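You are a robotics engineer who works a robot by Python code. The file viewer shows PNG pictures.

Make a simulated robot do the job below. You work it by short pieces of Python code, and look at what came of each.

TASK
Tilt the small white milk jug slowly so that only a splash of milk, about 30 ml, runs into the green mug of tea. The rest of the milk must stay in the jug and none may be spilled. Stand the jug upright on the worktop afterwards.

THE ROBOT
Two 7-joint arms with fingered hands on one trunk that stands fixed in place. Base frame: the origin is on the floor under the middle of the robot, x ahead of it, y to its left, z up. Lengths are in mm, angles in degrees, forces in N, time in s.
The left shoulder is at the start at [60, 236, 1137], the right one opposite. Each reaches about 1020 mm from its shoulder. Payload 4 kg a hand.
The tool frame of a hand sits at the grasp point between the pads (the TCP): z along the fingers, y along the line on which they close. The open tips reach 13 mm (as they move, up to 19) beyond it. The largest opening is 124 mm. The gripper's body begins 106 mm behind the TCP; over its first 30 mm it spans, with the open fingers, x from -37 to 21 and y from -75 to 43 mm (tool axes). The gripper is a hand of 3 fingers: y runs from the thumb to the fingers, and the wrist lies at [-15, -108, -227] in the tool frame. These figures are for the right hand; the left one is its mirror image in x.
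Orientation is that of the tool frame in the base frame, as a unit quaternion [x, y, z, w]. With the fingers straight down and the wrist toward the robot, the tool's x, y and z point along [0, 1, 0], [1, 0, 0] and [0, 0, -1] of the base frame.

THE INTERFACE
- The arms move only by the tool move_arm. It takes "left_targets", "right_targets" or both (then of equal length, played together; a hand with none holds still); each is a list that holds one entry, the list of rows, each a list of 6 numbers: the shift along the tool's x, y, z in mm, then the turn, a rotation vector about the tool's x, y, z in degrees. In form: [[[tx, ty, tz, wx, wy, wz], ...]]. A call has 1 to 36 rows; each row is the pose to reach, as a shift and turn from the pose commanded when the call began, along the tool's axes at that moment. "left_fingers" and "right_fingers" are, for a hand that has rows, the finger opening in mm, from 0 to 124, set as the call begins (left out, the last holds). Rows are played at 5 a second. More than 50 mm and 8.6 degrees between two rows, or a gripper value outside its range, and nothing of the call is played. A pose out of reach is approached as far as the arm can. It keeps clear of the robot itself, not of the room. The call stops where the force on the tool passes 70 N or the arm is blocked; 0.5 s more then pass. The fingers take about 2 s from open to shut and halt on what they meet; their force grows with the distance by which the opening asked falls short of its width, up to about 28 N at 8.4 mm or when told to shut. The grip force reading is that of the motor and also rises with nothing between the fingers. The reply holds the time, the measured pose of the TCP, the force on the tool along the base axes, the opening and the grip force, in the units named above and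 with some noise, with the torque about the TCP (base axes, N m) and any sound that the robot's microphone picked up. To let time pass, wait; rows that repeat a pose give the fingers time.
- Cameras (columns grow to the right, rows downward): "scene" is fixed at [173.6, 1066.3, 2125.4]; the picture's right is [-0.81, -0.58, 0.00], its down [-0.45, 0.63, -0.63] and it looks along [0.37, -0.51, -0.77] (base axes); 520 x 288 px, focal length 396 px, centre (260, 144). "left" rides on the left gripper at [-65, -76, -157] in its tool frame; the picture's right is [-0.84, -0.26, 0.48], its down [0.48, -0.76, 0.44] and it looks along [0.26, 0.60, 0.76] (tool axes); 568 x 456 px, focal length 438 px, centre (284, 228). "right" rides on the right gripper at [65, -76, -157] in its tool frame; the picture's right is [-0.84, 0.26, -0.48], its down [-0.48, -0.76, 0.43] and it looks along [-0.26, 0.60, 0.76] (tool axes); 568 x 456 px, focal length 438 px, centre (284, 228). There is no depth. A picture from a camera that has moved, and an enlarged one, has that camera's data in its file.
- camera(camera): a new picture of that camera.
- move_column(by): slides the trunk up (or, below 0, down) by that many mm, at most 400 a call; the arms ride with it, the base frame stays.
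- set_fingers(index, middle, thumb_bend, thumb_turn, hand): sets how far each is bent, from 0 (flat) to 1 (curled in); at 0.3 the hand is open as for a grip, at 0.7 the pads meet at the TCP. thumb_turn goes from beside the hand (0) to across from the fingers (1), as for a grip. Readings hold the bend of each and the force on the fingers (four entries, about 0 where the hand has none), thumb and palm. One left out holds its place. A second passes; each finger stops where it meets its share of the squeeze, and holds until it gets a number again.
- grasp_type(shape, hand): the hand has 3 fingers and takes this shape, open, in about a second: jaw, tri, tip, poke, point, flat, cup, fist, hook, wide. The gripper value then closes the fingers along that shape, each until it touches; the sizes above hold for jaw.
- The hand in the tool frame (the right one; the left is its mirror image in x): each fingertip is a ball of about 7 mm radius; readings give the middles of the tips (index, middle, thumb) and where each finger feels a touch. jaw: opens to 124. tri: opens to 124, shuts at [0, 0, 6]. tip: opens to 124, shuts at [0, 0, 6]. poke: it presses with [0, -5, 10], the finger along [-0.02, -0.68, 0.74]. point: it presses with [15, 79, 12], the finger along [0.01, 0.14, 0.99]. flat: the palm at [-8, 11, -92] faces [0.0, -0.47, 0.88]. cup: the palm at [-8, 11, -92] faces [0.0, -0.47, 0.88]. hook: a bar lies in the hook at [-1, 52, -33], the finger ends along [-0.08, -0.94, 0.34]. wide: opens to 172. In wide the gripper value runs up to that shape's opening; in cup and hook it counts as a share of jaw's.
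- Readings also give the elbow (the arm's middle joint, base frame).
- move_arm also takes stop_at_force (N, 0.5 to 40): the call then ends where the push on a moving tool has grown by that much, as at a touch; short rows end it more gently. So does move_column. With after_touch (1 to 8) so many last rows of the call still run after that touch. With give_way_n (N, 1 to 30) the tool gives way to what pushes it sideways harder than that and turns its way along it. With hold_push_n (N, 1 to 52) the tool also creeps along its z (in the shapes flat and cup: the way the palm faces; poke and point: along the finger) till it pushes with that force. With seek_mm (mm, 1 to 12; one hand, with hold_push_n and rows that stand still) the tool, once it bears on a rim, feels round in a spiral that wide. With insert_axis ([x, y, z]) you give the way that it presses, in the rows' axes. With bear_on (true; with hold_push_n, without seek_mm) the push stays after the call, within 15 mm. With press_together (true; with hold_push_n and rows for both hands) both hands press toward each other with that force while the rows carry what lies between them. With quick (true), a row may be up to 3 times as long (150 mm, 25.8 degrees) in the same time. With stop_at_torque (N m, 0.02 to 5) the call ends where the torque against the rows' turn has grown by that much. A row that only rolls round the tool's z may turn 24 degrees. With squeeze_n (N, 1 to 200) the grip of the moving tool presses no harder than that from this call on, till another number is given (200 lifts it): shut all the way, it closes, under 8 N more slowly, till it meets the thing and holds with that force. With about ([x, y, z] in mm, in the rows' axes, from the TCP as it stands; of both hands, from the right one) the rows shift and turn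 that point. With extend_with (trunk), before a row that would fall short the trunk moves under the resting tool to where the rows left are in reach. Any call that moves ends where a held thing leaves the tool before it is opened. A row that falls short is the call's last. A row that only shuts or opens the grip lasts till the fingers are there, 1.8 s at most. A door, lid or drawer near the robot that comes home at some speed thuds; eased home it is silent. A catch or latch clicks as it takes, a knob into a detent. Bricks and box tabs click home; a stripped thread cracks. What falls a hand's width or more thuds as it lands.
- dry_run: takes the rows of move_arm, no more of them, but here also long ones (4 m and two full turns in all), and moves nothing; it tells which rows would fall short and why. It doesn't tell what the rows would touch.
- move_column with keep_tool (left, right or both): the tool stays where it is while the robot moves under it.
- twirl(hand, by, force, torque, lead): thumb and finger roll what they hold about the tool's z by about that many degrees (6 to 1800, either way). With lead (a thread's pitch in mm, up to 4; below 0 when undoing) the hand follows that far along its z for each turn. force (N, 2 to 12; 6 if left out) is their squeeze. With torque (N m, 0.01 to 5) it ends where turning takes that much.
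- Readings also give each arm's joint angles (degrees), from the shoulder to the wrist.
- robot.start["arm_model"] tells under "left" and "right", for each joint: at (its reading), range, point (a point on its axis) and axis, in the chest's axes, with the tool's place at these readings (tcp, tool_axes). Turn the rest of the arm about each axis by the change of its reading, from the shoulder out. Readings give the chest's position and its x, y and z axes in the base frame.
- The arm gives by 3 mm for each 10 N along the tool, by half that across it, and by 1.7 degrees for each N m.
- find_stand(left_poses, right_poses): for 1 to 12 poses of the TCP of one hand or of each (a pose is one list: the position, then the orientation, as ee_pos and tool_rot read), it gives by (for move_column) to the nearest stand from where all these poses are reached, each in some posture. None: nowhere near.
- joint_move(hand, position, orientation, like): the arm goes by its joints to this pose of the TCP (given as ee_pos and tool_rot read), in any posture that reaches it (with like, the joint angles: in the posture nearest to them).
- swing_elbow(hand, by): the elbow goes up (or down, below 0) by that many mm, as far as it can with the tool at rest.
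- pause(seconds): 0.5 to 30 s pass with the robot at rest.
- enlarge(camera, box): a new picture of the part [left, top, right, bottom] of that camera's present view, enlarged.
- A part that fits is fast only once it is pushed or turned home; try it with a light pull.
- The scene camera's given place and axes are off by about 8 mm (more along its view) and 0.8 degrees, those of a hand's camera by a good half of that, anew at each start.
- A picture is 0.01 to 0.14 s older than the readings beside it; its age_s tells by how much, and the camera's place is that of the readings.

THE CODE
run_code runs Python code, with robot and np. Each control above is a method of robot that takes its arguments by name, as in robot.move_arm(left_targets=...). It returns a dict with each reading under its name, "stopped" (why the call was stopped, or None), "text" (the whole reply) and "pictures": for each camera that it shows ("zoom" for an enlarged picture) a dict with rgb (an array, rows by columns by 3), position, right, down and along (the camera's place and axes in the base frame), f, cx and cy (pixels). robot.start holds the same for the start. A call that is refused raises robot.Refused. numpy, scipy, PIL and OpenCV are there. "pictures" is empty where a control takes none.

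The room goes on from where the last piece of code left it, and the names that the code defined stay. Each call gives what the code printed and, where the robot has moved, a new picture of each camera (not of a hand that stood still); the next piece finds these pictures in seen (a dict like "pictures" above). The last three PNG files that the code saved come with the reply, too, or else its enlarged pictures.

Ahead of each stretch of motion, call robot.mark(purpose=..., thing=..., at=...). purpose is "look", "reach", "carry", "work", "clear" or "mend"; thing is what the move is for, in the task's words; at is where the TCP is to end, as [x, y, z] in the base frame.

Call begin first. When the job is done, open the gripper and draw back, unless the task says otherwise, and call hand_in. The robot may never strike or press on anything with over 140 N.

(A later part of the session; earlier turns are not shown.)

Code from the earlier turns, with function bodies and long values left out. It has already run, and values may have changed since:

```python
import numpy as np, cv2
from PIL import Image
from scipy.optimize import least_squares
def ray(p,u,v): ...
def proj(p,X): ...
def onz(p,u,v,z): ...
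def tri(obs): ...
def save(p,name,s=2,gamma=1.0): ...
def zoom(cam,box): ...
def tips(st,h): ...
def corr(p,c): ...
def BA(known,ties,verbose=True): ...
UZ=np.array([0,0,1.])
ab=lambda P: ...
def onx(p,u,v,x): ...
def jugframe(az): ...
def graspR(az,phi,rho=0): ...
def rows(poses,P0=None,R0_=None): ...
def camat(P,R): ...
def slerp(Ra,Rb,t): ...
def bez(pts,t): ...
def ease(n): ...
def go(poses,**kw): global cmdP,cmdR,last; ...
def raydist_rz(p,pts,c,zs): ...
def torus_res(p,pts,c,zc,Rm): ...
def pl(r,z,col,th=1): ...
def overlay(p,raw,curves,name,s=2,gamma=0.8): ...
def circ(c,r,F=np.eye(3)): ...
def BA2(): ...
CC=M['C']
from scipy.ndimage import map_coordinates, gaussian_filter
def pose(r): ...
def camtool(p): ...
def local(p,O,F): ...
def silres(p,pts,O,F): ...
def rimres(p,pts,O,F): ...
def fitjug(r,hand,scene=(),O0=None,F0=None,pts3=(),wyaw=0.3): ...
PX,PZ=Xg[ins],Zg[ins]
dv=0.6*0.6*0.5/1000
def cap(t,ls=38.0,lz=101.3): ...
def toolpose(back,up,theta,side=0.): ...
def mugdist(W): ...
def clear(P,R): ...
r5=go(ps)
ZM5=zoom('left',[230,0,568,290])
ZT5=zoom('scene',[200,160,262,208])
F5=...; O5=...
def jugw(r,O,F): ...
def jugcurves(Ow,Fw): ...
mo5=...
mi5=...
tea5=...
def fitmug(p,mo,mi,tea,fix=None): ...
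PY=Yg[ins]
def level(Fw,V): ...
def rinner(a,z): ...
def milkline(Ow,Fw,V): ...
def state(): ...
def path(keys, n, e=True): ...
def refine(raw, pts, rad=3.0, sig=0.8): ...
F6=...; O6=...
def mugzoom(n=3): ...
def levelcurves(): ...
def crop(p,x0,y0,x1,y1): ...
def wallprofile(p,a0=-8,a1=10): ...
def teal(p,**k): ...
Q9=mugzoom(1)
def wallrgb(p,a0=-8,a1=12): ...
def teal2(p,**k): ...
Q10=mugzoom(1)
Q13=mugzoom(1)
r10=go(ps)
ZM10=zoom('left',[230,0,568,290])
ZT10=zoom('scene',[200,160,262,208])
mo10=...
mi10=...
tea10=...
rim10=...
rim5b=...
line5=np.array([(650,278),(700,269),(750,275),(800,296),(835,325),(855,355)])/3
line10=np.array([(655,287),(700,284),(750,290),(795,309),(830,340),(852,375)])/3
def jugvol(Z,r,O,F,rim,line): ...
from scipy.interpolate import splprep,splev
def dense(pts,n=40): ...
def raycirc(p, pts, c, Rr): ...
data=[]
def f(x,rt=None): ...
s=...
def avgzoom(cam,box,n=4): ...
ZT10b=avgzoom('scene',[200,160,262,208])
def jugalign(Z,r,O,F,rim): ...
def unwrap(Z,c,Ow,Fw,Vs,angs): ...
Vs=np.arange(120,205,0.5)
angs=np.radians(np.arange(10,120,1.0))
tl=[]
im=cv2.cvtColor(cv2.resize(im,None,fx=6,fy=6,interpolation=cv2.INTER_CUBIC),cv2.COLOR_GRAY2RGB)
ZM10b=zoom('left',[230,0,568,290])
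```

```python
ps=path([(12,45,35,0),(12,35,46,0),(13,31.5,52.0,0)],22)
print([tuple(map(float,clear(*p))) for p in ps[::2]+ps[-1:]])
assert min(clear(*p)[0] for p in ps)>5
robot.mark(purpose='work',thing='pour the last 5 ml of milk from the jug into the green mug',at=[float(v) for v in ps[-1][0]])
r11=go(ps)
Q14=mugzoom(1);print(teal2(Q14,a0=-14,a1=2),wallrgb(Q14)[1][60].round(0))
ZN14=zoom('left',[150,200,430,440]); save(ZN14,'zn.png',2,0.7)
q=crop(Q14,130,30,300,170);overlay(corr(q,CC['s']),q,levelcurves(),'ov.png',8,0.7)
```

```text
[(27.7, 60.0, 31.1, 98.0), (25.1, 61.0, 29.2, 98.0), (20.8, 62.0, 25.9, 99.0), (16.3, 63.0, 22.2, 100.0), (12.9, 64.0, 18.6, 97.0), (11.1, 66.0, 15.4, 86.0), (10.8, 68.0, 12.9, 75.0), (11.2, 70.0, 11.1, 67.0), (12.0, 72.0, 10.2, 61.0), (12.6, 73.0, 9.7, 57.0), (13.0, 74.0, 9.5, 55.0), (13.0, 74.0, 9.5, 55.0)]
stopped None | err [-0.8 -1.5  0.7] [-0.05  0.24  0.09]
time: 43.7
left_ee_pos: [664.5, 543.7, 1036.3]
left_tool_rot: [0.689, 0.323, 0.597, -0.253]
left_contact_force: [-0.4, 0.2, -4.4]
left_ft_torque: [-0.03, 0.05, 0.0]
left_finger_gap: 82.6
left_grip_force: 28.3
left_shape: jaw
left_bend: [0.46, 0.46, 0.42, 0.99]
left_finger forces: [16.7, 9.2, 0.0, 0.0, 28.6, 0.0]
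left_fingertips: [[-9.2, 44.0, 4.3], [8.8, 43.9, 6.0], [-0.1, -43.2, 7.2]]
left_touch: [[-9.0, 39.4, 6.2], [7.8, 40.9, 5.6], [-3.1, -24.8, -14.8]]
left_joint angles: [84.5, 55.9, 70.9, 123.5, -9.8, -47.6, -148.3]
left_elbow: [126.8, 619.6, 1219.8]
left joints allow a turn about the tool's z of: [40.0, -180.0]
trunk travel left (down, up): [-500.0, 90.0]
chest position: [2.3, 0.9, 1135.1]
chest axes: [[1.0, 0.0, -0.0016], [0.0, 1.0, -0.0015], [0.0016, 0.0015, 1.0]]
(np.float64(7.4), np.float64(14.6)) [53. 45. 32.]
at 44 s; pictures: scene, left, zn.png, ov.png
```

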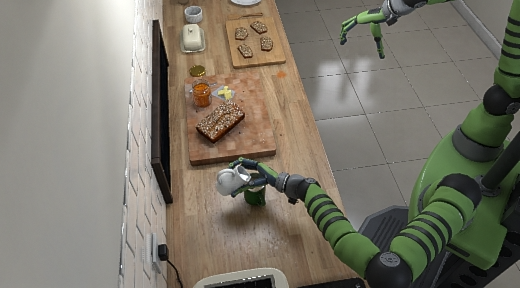

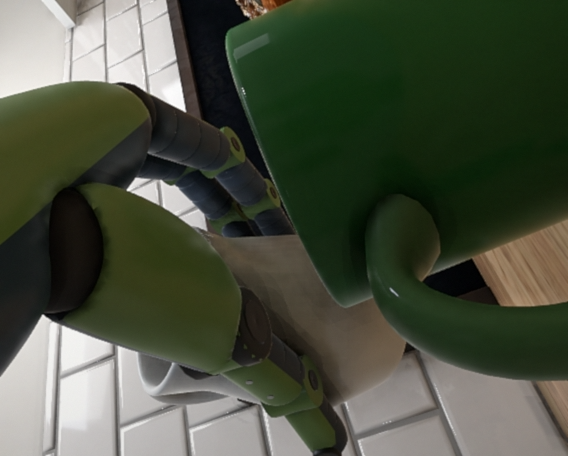

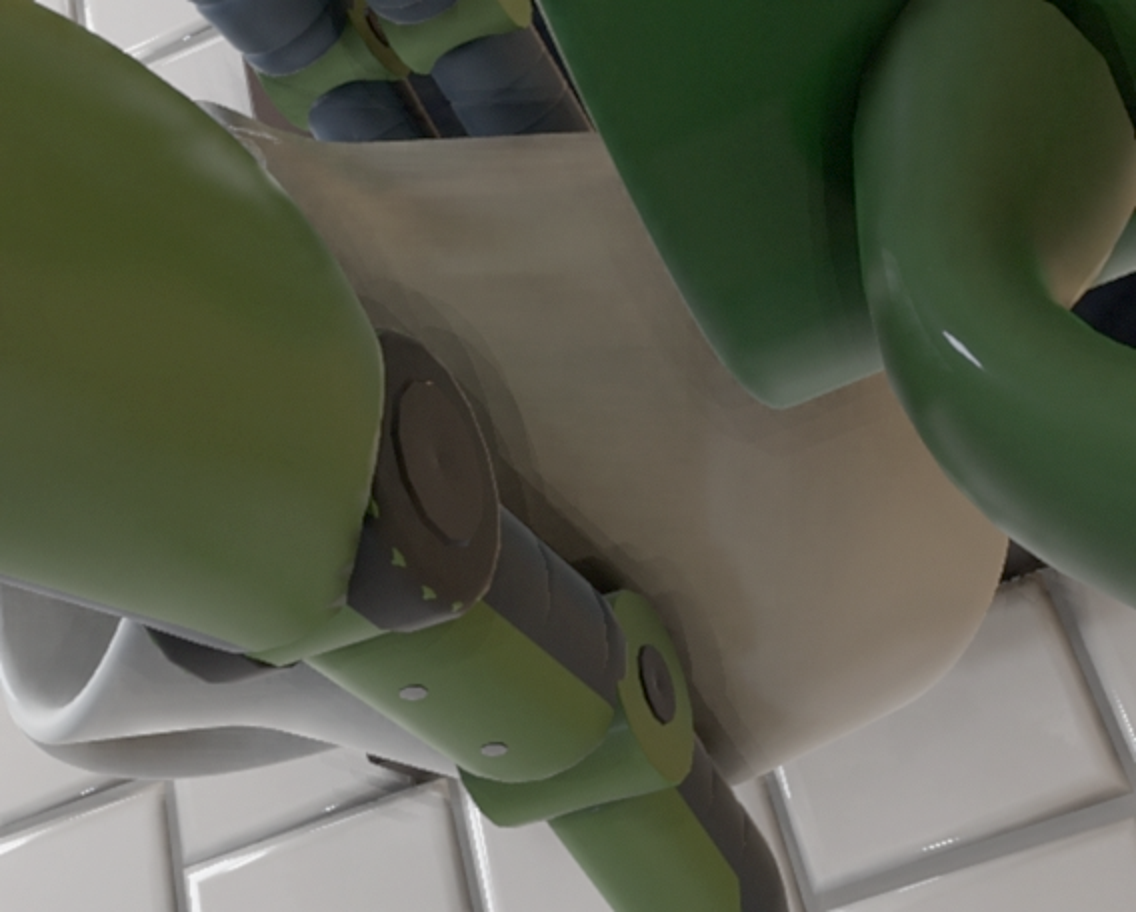

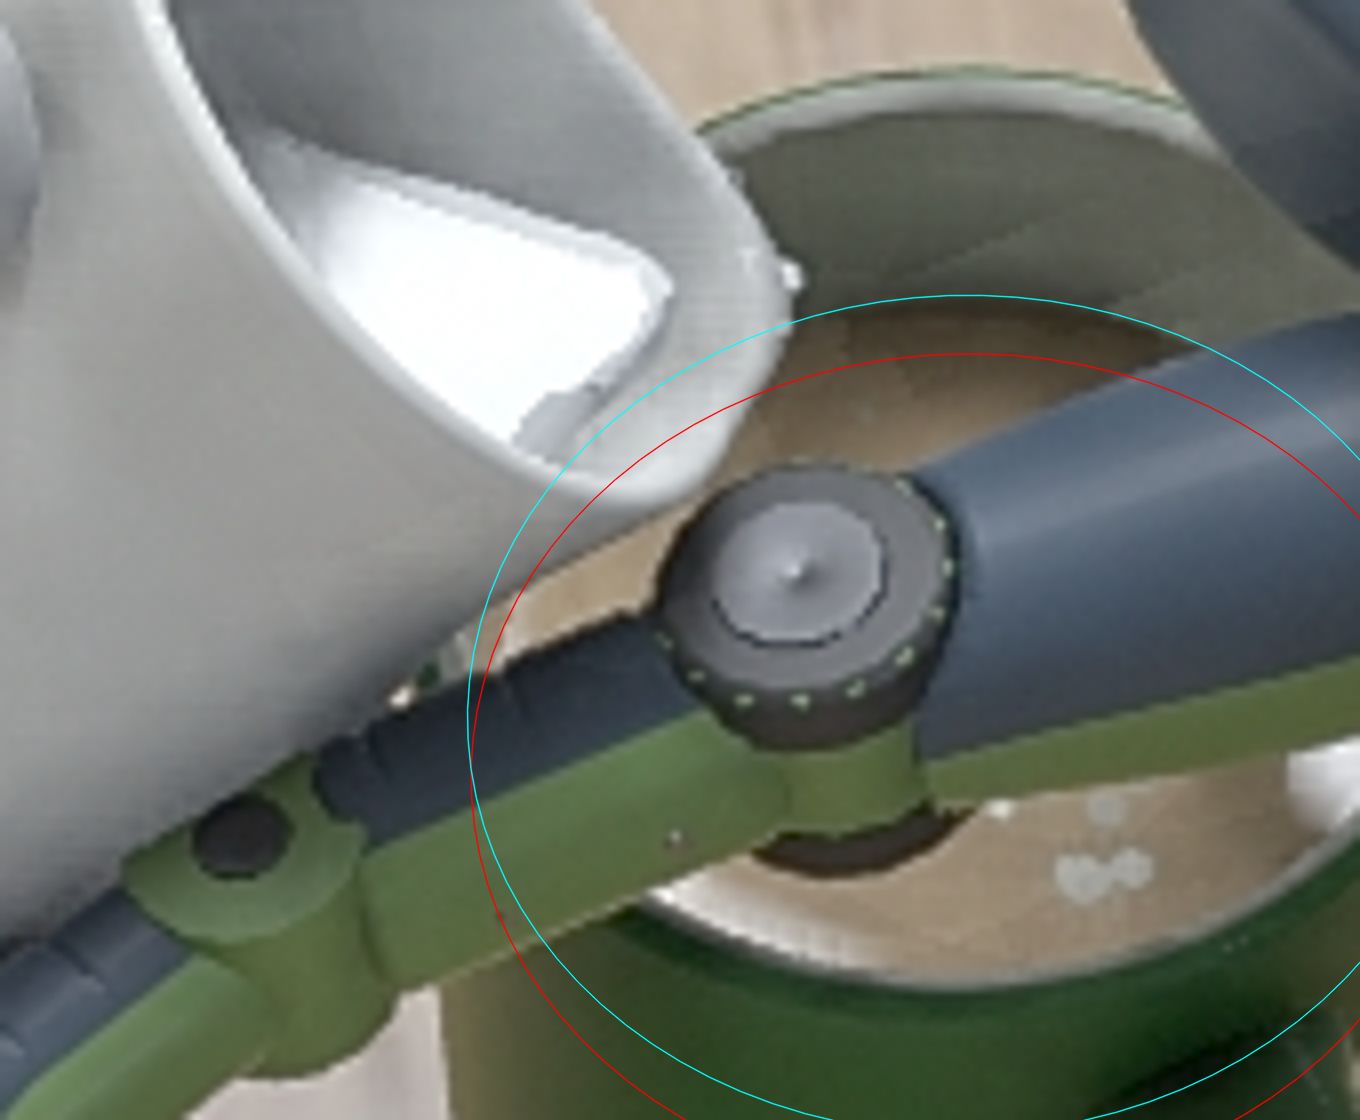

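```python
r12=robot.pause(seconds=1.0);print(r12['time'],r12.get('left_mean force'))
Q15=mugzoom(1);print(teal2(Q15,a0=-14,a1=2),wallrgb(Q15)[1][60].round(0))
ZN15=zoom('left',[190,170,310,280]);save(ZN15,'zn.png',1.5,0.7)
q=crop(Q15,130,30,300,170);overlay(corr(q,CC['s']),q,levelcurves(),'ov.png',8,0.7)
for p in (Q14,Q15): print(wallrgb(p,-14,2)[1][120:190:5].round(0).T)
```

```text
45.1 [-0.08, 0.21, -3.69]
(np.float64(7.4), np.float64(14.2)) [52. 43. 31.]
[[36. 32. 29. 27. 26. 26. 28. 32. 35. 36. 37. 38. 41. 43.]
 [30. 27. 24. 23. 23. 24. 27. 31. 36. 37. 39. 40. 43. 46.]
 [21. 19. 16. 15. 15. 17. 20. 25. 29. 31. 32. 34. 36. 39.]]
[[36. 33. 29. 27. 26. 27. 28. 32. 35. 36. 37. 38. 41. 43.]
 [30. 27. 25. 23. 23. 24. 27. 32. 36. 38. 39. 41. 43. 45.]
 [21. 19. 16. 15. 16. 17. 20. 25. 29. 31. 32. 34. 36. 38.]]
at 45 s; pictures: scene, zn.png, ov.png
```

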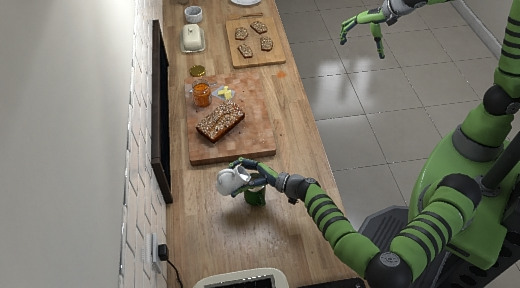

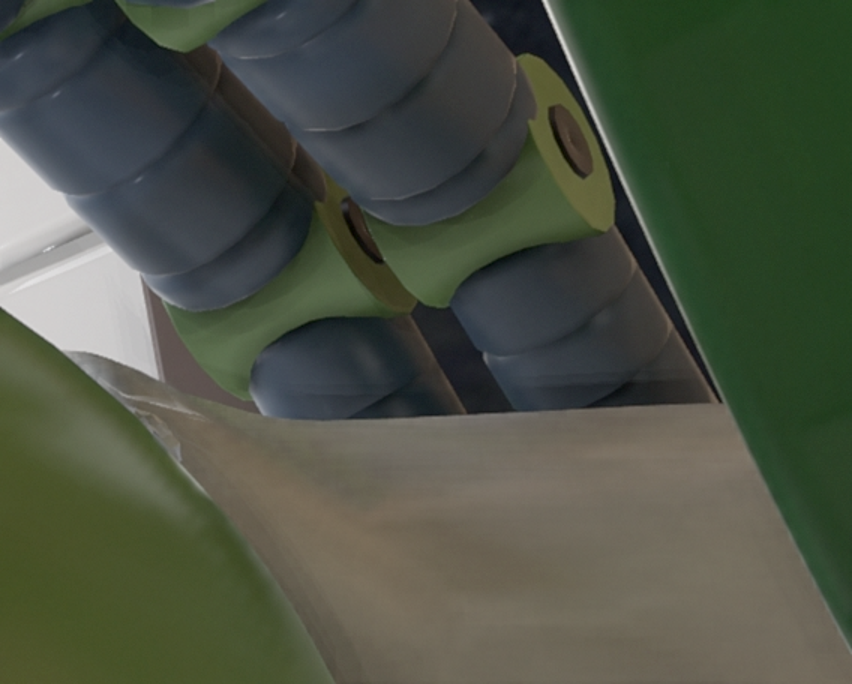

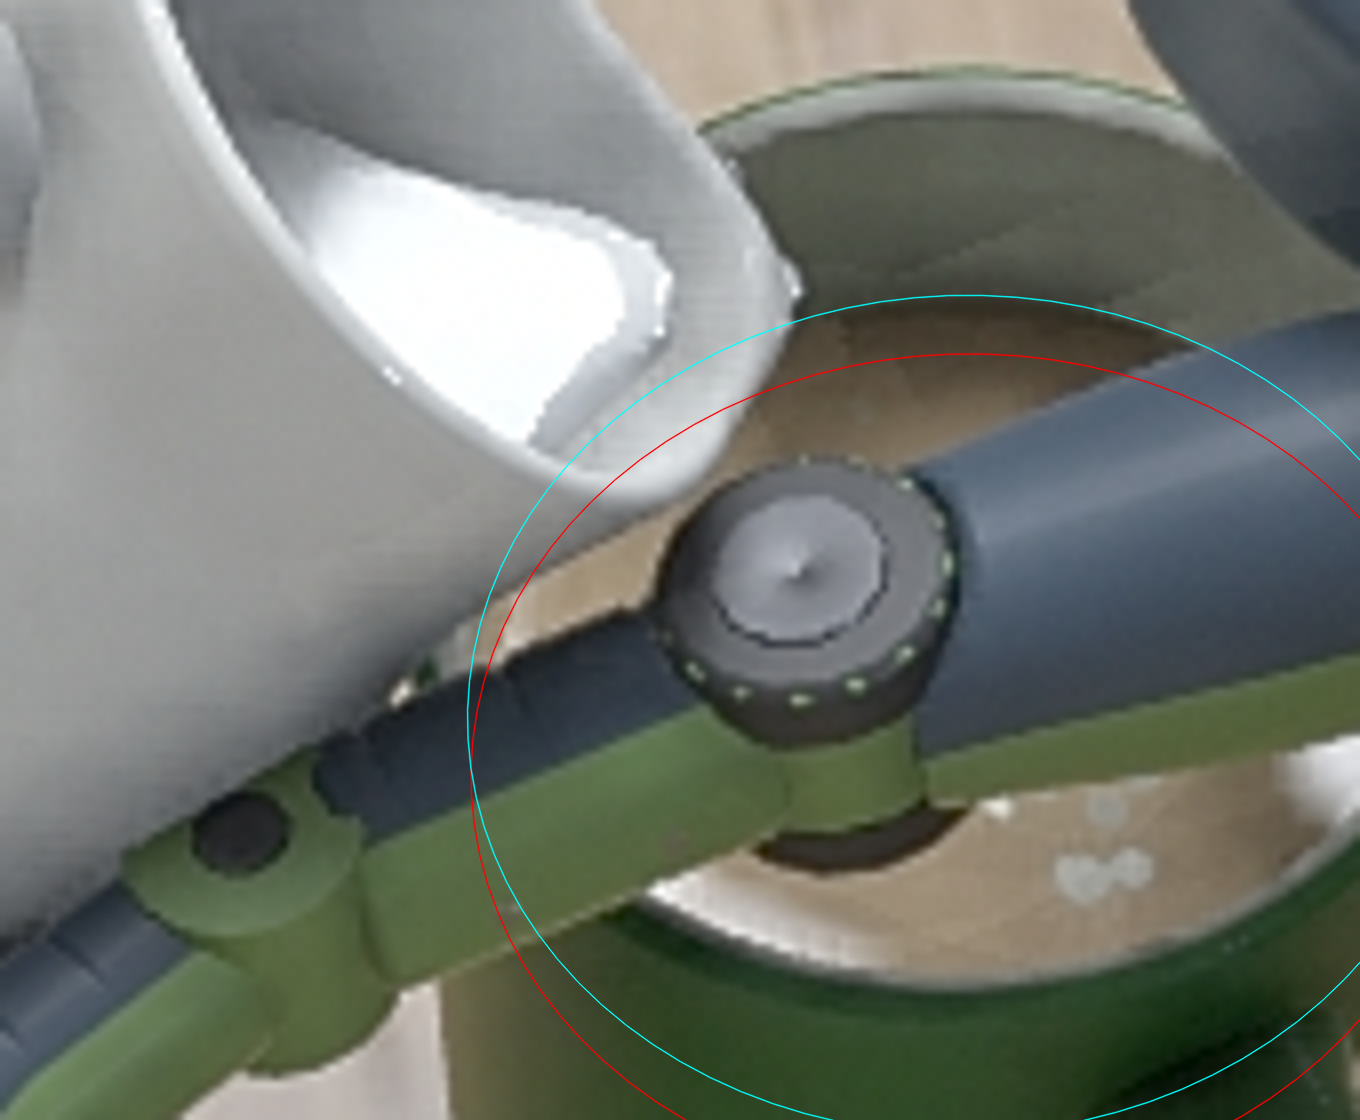

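```python
r13=go(path([(13,31.5,52.7,0)],4))
Q16=mugzoom(1);print(teal2(Q16,a0=-14,a1=2),wallrgb(Q16)[1][60].round(0))
ZN16=zoom('left',[190,170,310,280]);save(ZN16,'zn.png',1.5,0.7)
q=crop(Q16,130,30,300,170);overlay(corr(q,CC['s']),q,levelcurves(),'ov.png',8,0.7)
```

```text
stopped None | err [-2.4 -0.1  1.7] [-0.17  0.15 -0.1 ]
time: 46.1
left_ee_pos: [662.9, 545.1, 1038.1]
left_tool_rot: [0.686, 0.321, 0.602, -0.253]
left_contact_force: [0.4, 0.3, -3.8]
left_ft_torque: [0.01, 0.03, -0.01]
left_finger_gap: 82.6
left_grip_force: 28.1
left_shape: jaw
left_bend: [0.46, 0.46, 0.42, 0.99]
left_finger forces: [16.6, 9.1, 0.0, 0.0, 28.6, 0.1]
left_fingertips: [[-9.2, 44.0, 4.3], [8.8, 43.9, 6.0], [-0.1, -43.2, 7.2]]
left_touch: [[-9.2, 40.0, 5.7], [8.8, 40.1, 6.1], [-3.4, -23.6, -15.2]]
left_joint angles: [84.5, 56.2, 70.9, 123.6, -10.6, -47.9, -148.3]
left_elbow: [128.9, 618.2, 1218.3]
left joints allow a turn about the tool's z of: [40.0, -180.0]
trunk travel left (down, up): [-500.0, 90.0]
chest position: [2.3, 0.9, 1135.1]
chest axes: [[1.0, 0.0, -0.0016], [0.0, 1.0, -0.0015], [0.0016, 0.0015, 1.0]]
(np.float64(7.4), np.float64(13.6)) [53. 45. 33.]
at 47 s; pictures: scene, zn.png, ov.png
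```

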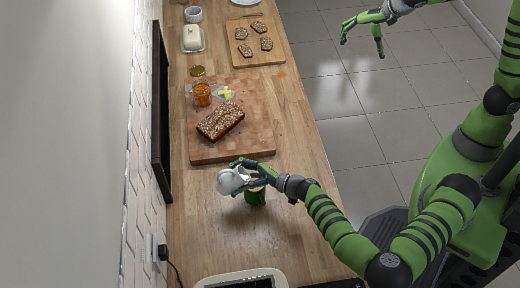

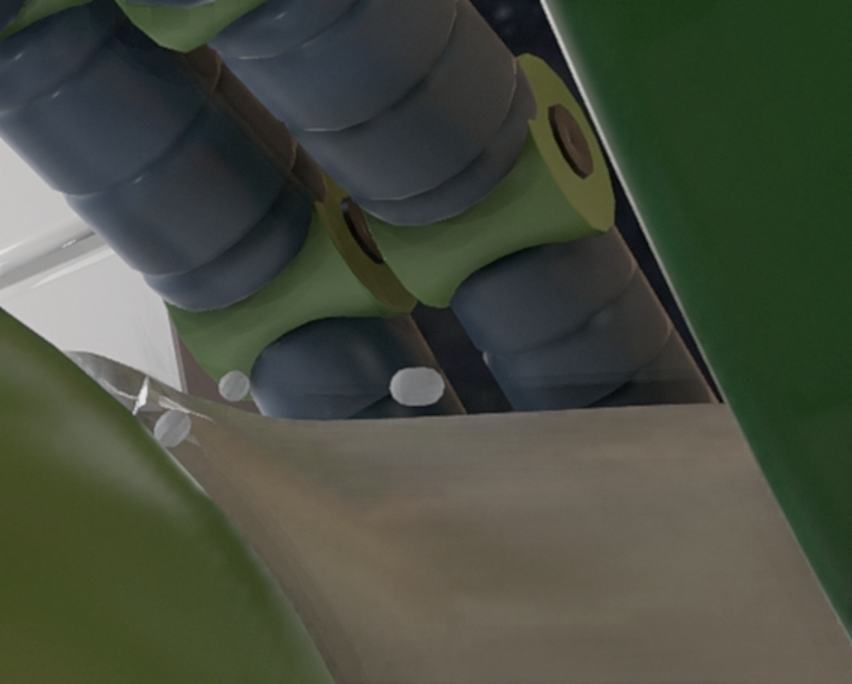

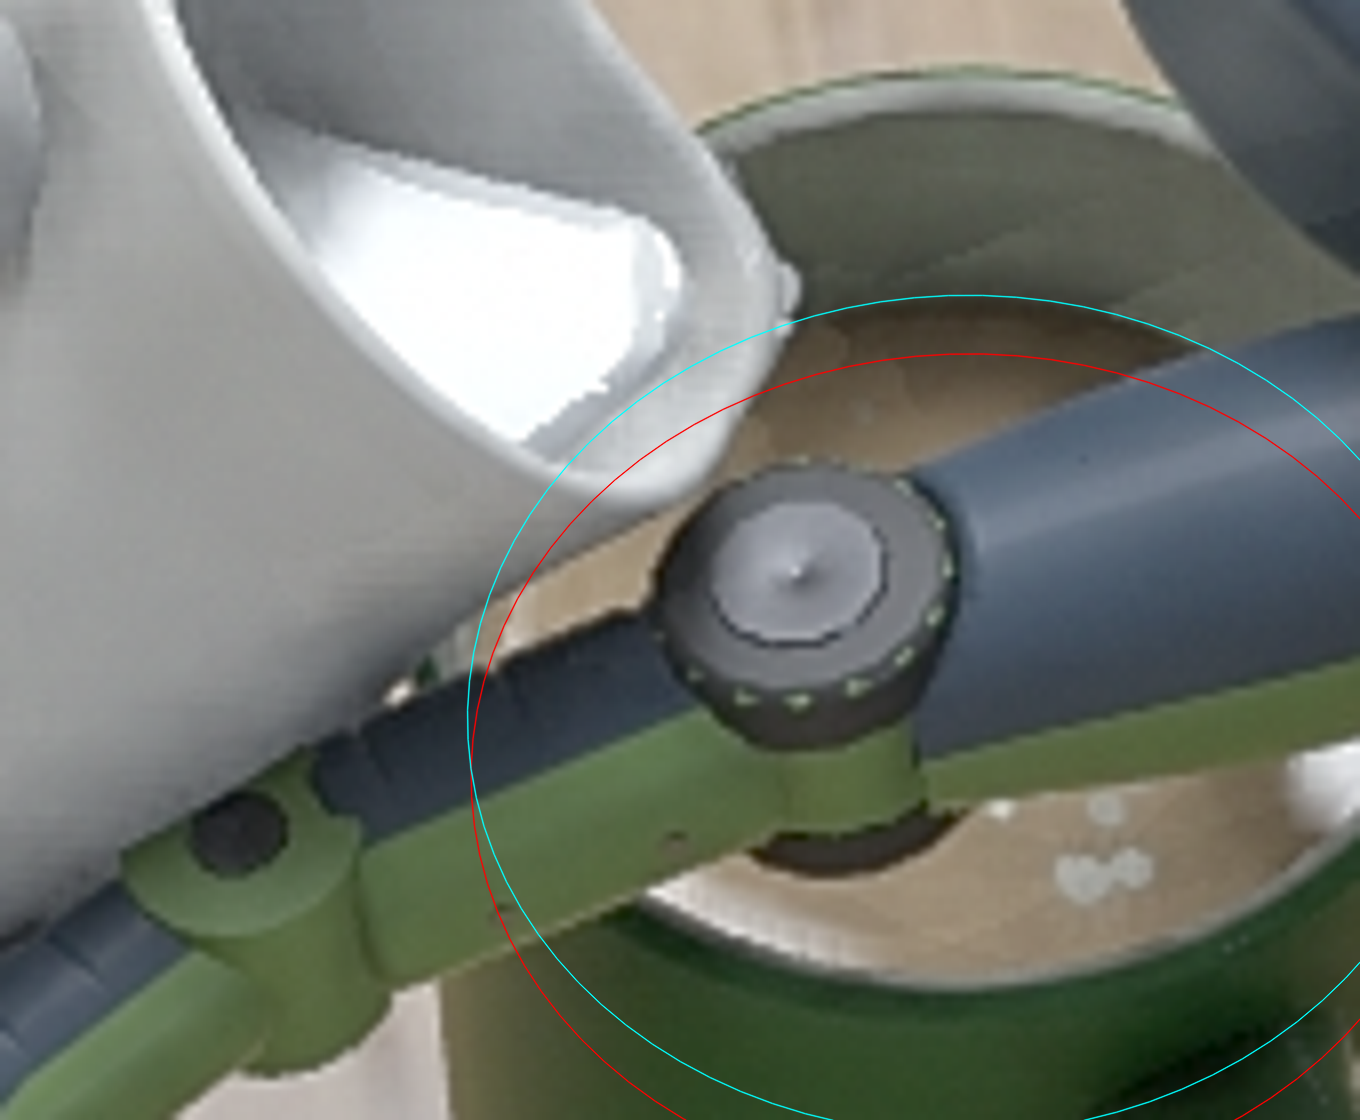

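```python
Q17=mugzoom(1)
def spots(p,ref):
    T=ref['rgb'][133:147,258:277].astype(np.float32)[...,2];I=p['rgb'][126:152,253:282].astype(np.float32)[...,2]
    T=cv2.resize(T,None,fx=8,fy=8,interpolation=cv2.INTER_CUBIC);I=cv2.resize(I,None,fx=8,fy=8,interpolation=cv2.INTER_CUBIC)
    m=cv2.matchTemplate(I,T,cv2.TM_CCOEFF_NORMED);_,q,_,l=cv2.minMaxLoc(m);return round((56-l[1])/7.8,2),l[0]-40,round(q,2)
print('edge',teal2(Q17,a0=-14,a1=2),'spots',[spots(p,Q16) for p in (Q9,Q10,Q13,Q14,Q17)])
q=crop(Q17,130,30,300,170);overlay(corr(q,CC['s']),q,levelcurves(),'ov.png',8,0.7)
rise=spots(Q17,Q16)[0]
if rise>=0.7 or teal2(Q17,a0=-14,a1=2)[0]>=8.3:
    ps=path([(12,35,43,0),(11,44,34,0),(44,52,24,0)],16)
    assert min(clear(*p)[0] for p in ps)>5
    robot.mark(purpose='work',thing='tilt the milk jug back to end the pour',at=[float(v) for v in ps[-1][0]])
    r14=go(ps)
    ZM14=zoom('left',[230,0,568,290]); save(ZM14,'zm.png',2,0.7)
    ZT14=avgzoom('scene',[200,160,262,208]); save(ZT14,'zs2.png',3,0.8)
```

```text
edge (np.float64(4.4), np.float64(152.5)) spots [(-1.54, 1, 0.94), (-0.77, 0, 0.93), (0.26, -1, 0.86), (0.0, 0, 1.0), (0.77, 12, 0.49)]
stopped None | err [-1.   0.4  1.4] [0.05 0.03 0.05]
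time: 51.6
left_ee_pos: [678.1, 562.1, 1028.0]
left_tool_rot: [0.807, 0.385, 0.414, -0.168]
left_contact_force: [0.3, -0.1, -4.4]
left_ft_torque: [-0.03, 0.05, 0.0]
left_finger_gap: 82.6
left_grip_force: 28.4
left_shape: jaw
left_bend: [0.46, 0.46, 0.42, 0.99]
left_finger forces: [16.5, 9.1, 0.1, 0.0, 28.1, 0.0]
left_fingertips: [[-9.2, 44.0, 4.3], [8.8, 43.9, 6.0], [-0.1, -43.2, 7.2]]
left_touch: [[-9.0, 39.6, 6.2], [7.9, 39.2, 6.0], [-2.5, -23.4, -14.8]]
left_joint angles: [78.9, 39.3, 65.5, 111.8, 27.2, -20.9, -145.4]
left_elbow: [145.4, 575.8, 1330.5]
left joints allow a turn about the tool's z of: [20.0, -160.0]
trunk travel left (down, up): [-500.0, 90.0]
chest position: [1.8, 1.5, 1136.7]
chest axes: [[1.0, 0.0, -0.0017], [0.0, 1.0, -0.0015], [0.0017, 0.0015, 1.0]]
at 52 s; pictures: scene, left, ov.png, zm.png, zs2.png
```

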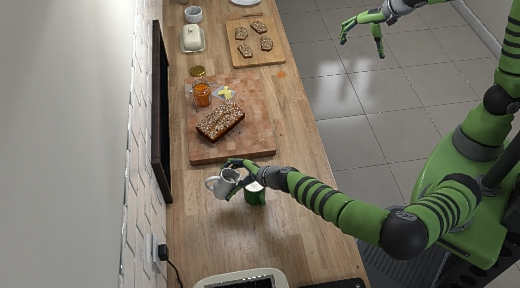

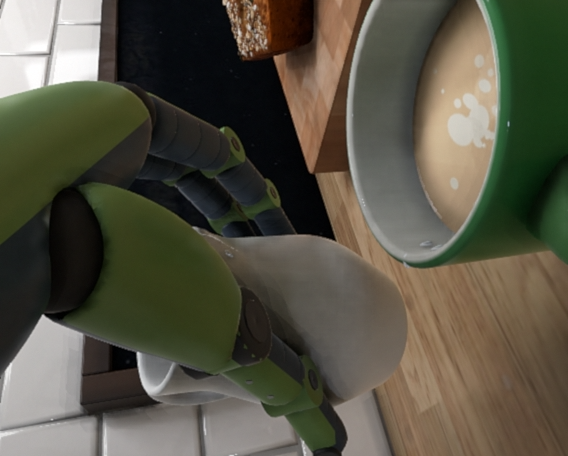

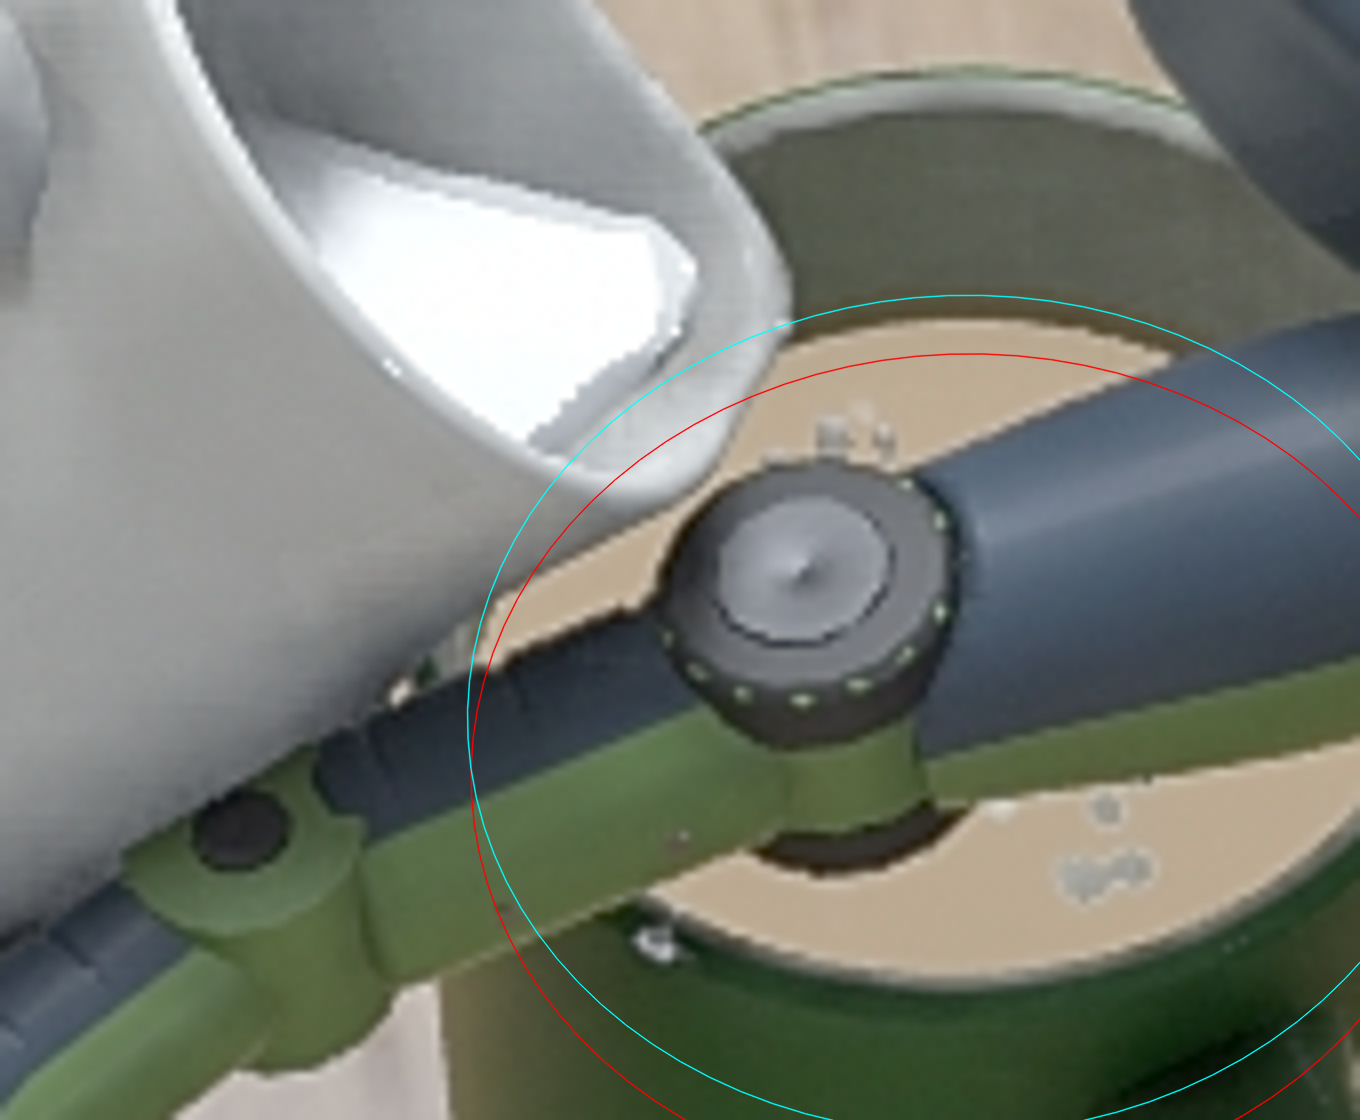

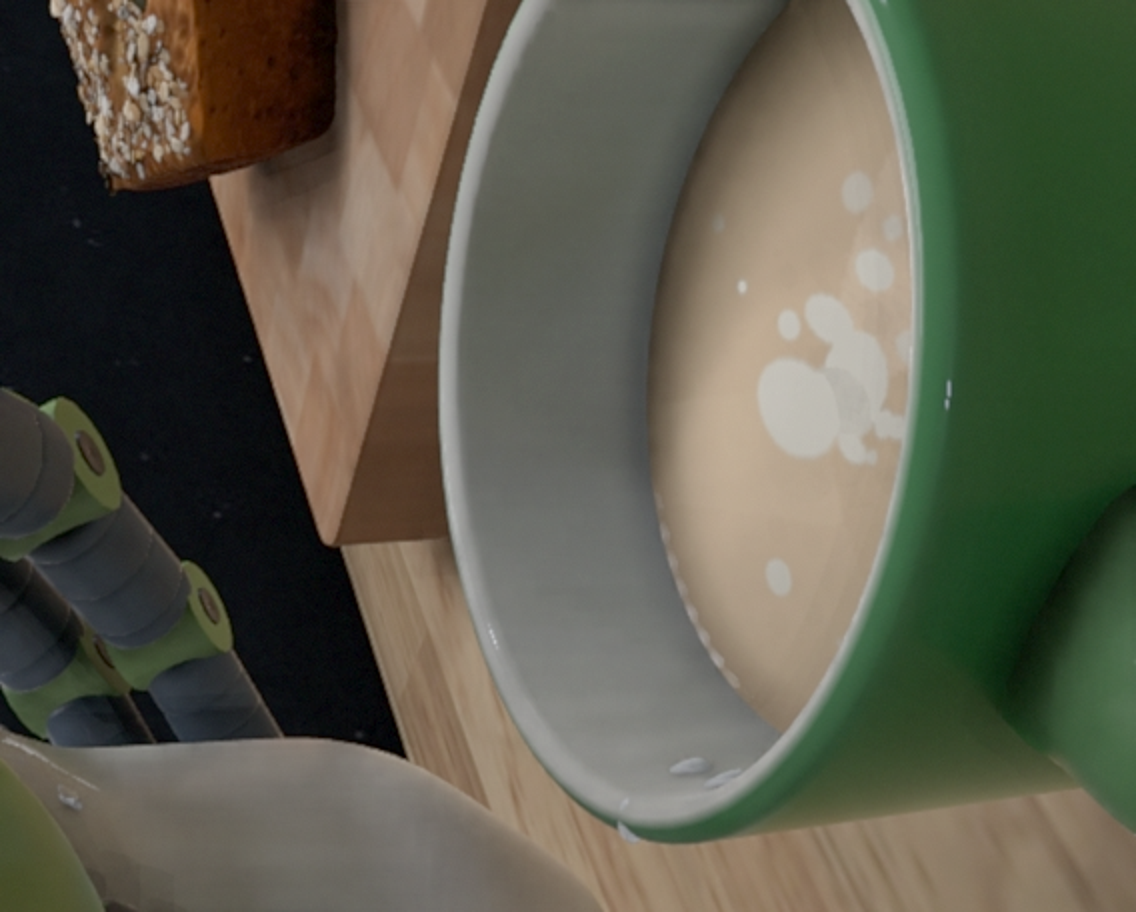

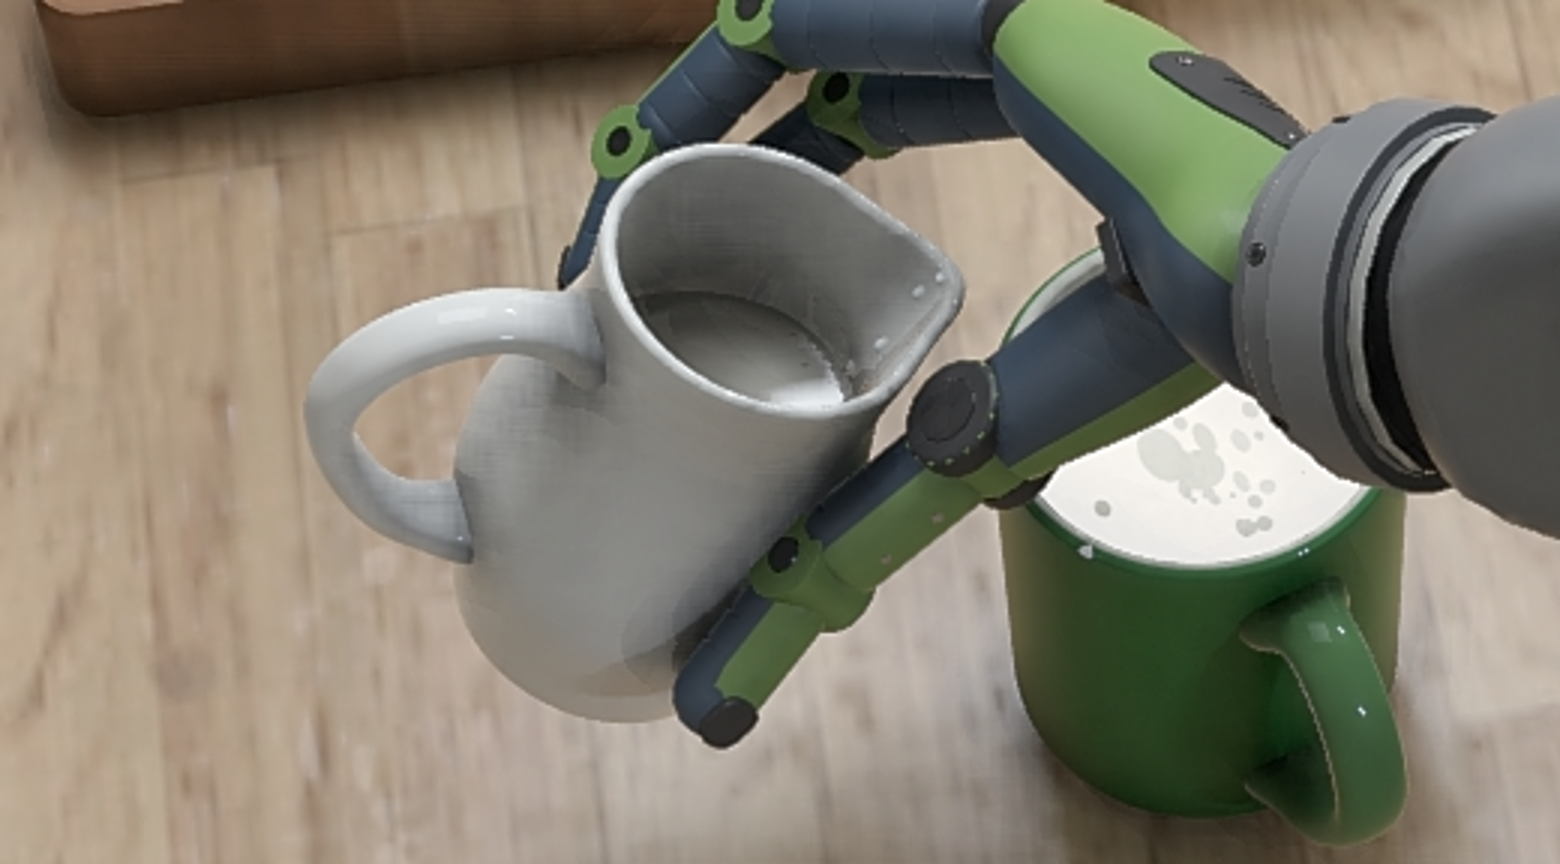

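```python
mo14=mo10+np.array([-7,-11])/2;mi14=mi10+np.array([-10,-11])/2;tea14=tea10+np.array([-10,-10])/2
mo14=mo14[1:10];mi14=mi14[1:];tea14=tea14[1:]
def ref2(Z,pts,n): return refine(Z,dense(refine(Z,pts,4),n),2)
data=data[:2]+[(corr(ZM14,CC['l']),ref2(ZM14,mo14,30),ref2(ZM14,mi14[:9],24),ref2(ZM14,tea14,30))]
def f(x):
    res=[]
    for k,(c,a,b,t) in enumerate(data):
        C=x[4*k:4*k+3];res+=[raycirc(c,a,C,37.9)-x[-3],raycirc(c,b,C,37.9)+x[-2],raycirc(c,t,C-UZ*x[4*k+3],x[-1])]
    res.append([(x[-3]-1.7)*.5,(x[-2]-1.7)*.5,(x[-1]-35.5)*.1]);return np.concatenate(res)
s=least_squares(f,[620,482,1005,28,620,482,1005,22,620,482,1005,22,2,2,35.5],loss='soft_l1',f_scale=0.2);print(s.x.round(2),s.fun.std().round(3))
print('ml',(s.x[3]-s.x[[7,11]])*np.pi*s.x[-1]**2/1000)
tl=[]
for Z,r,O,F,rim in ((ZT5,r5,O5,F5,rim5b),(ZT10b,r10,O6,F6,rim10),(ZT14,r14,O6,F6,rim5b)):
    U=unwrap(Z,*jugalign(Z,r,O,F,rim),Vs,angs[:85]);tl.append(U[::-1,::-1])
im=np.concatenate(tl,1);im=np.clip((im-12)*3,0,255).astype(np.uint8);im=cv2.cvtColor(cv2.resize(im,None,fx=6,fy=6,interpolation=cv2.INTER_CUBIC),cv2.COLOR_GRAY2RGB)
for V in range(130,201,10):
    y=int((Vs[-1]-V)/0.5*6+3)
    for x in (490,1000): cv2.line(im,(x,y),(x+40,y),(255,0,0),1);cv2.putText(im,str(V),(x+45,y+5),0,0.6,(255,0,0),1)
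Image.fromarray(im).save('t.png')
ZW=zoom('left',[340,215,568,440]);save(ZW,'zw.png',2,0.9)
ZN14b=zoom('left',[150,200,430,440]); save(ZN14b,'zn.png',2,0.7)
```

```text
[ 619.89  482.   1004.4    28.4   618.91  481.46 1004.29   22.17  618.59
  481.54 1003.45   21.83    2.15    2.11   35.61] 0.205
ml [24.82853854 26.15345324]
[ 0.35 -0.02] 0.27 24.24
[0.11 0.04] 0.34 24.21
[ 0.06 -0.49] 0.3 24.02
at 52 s; pictures: t.png, zw.png, zn.png
```

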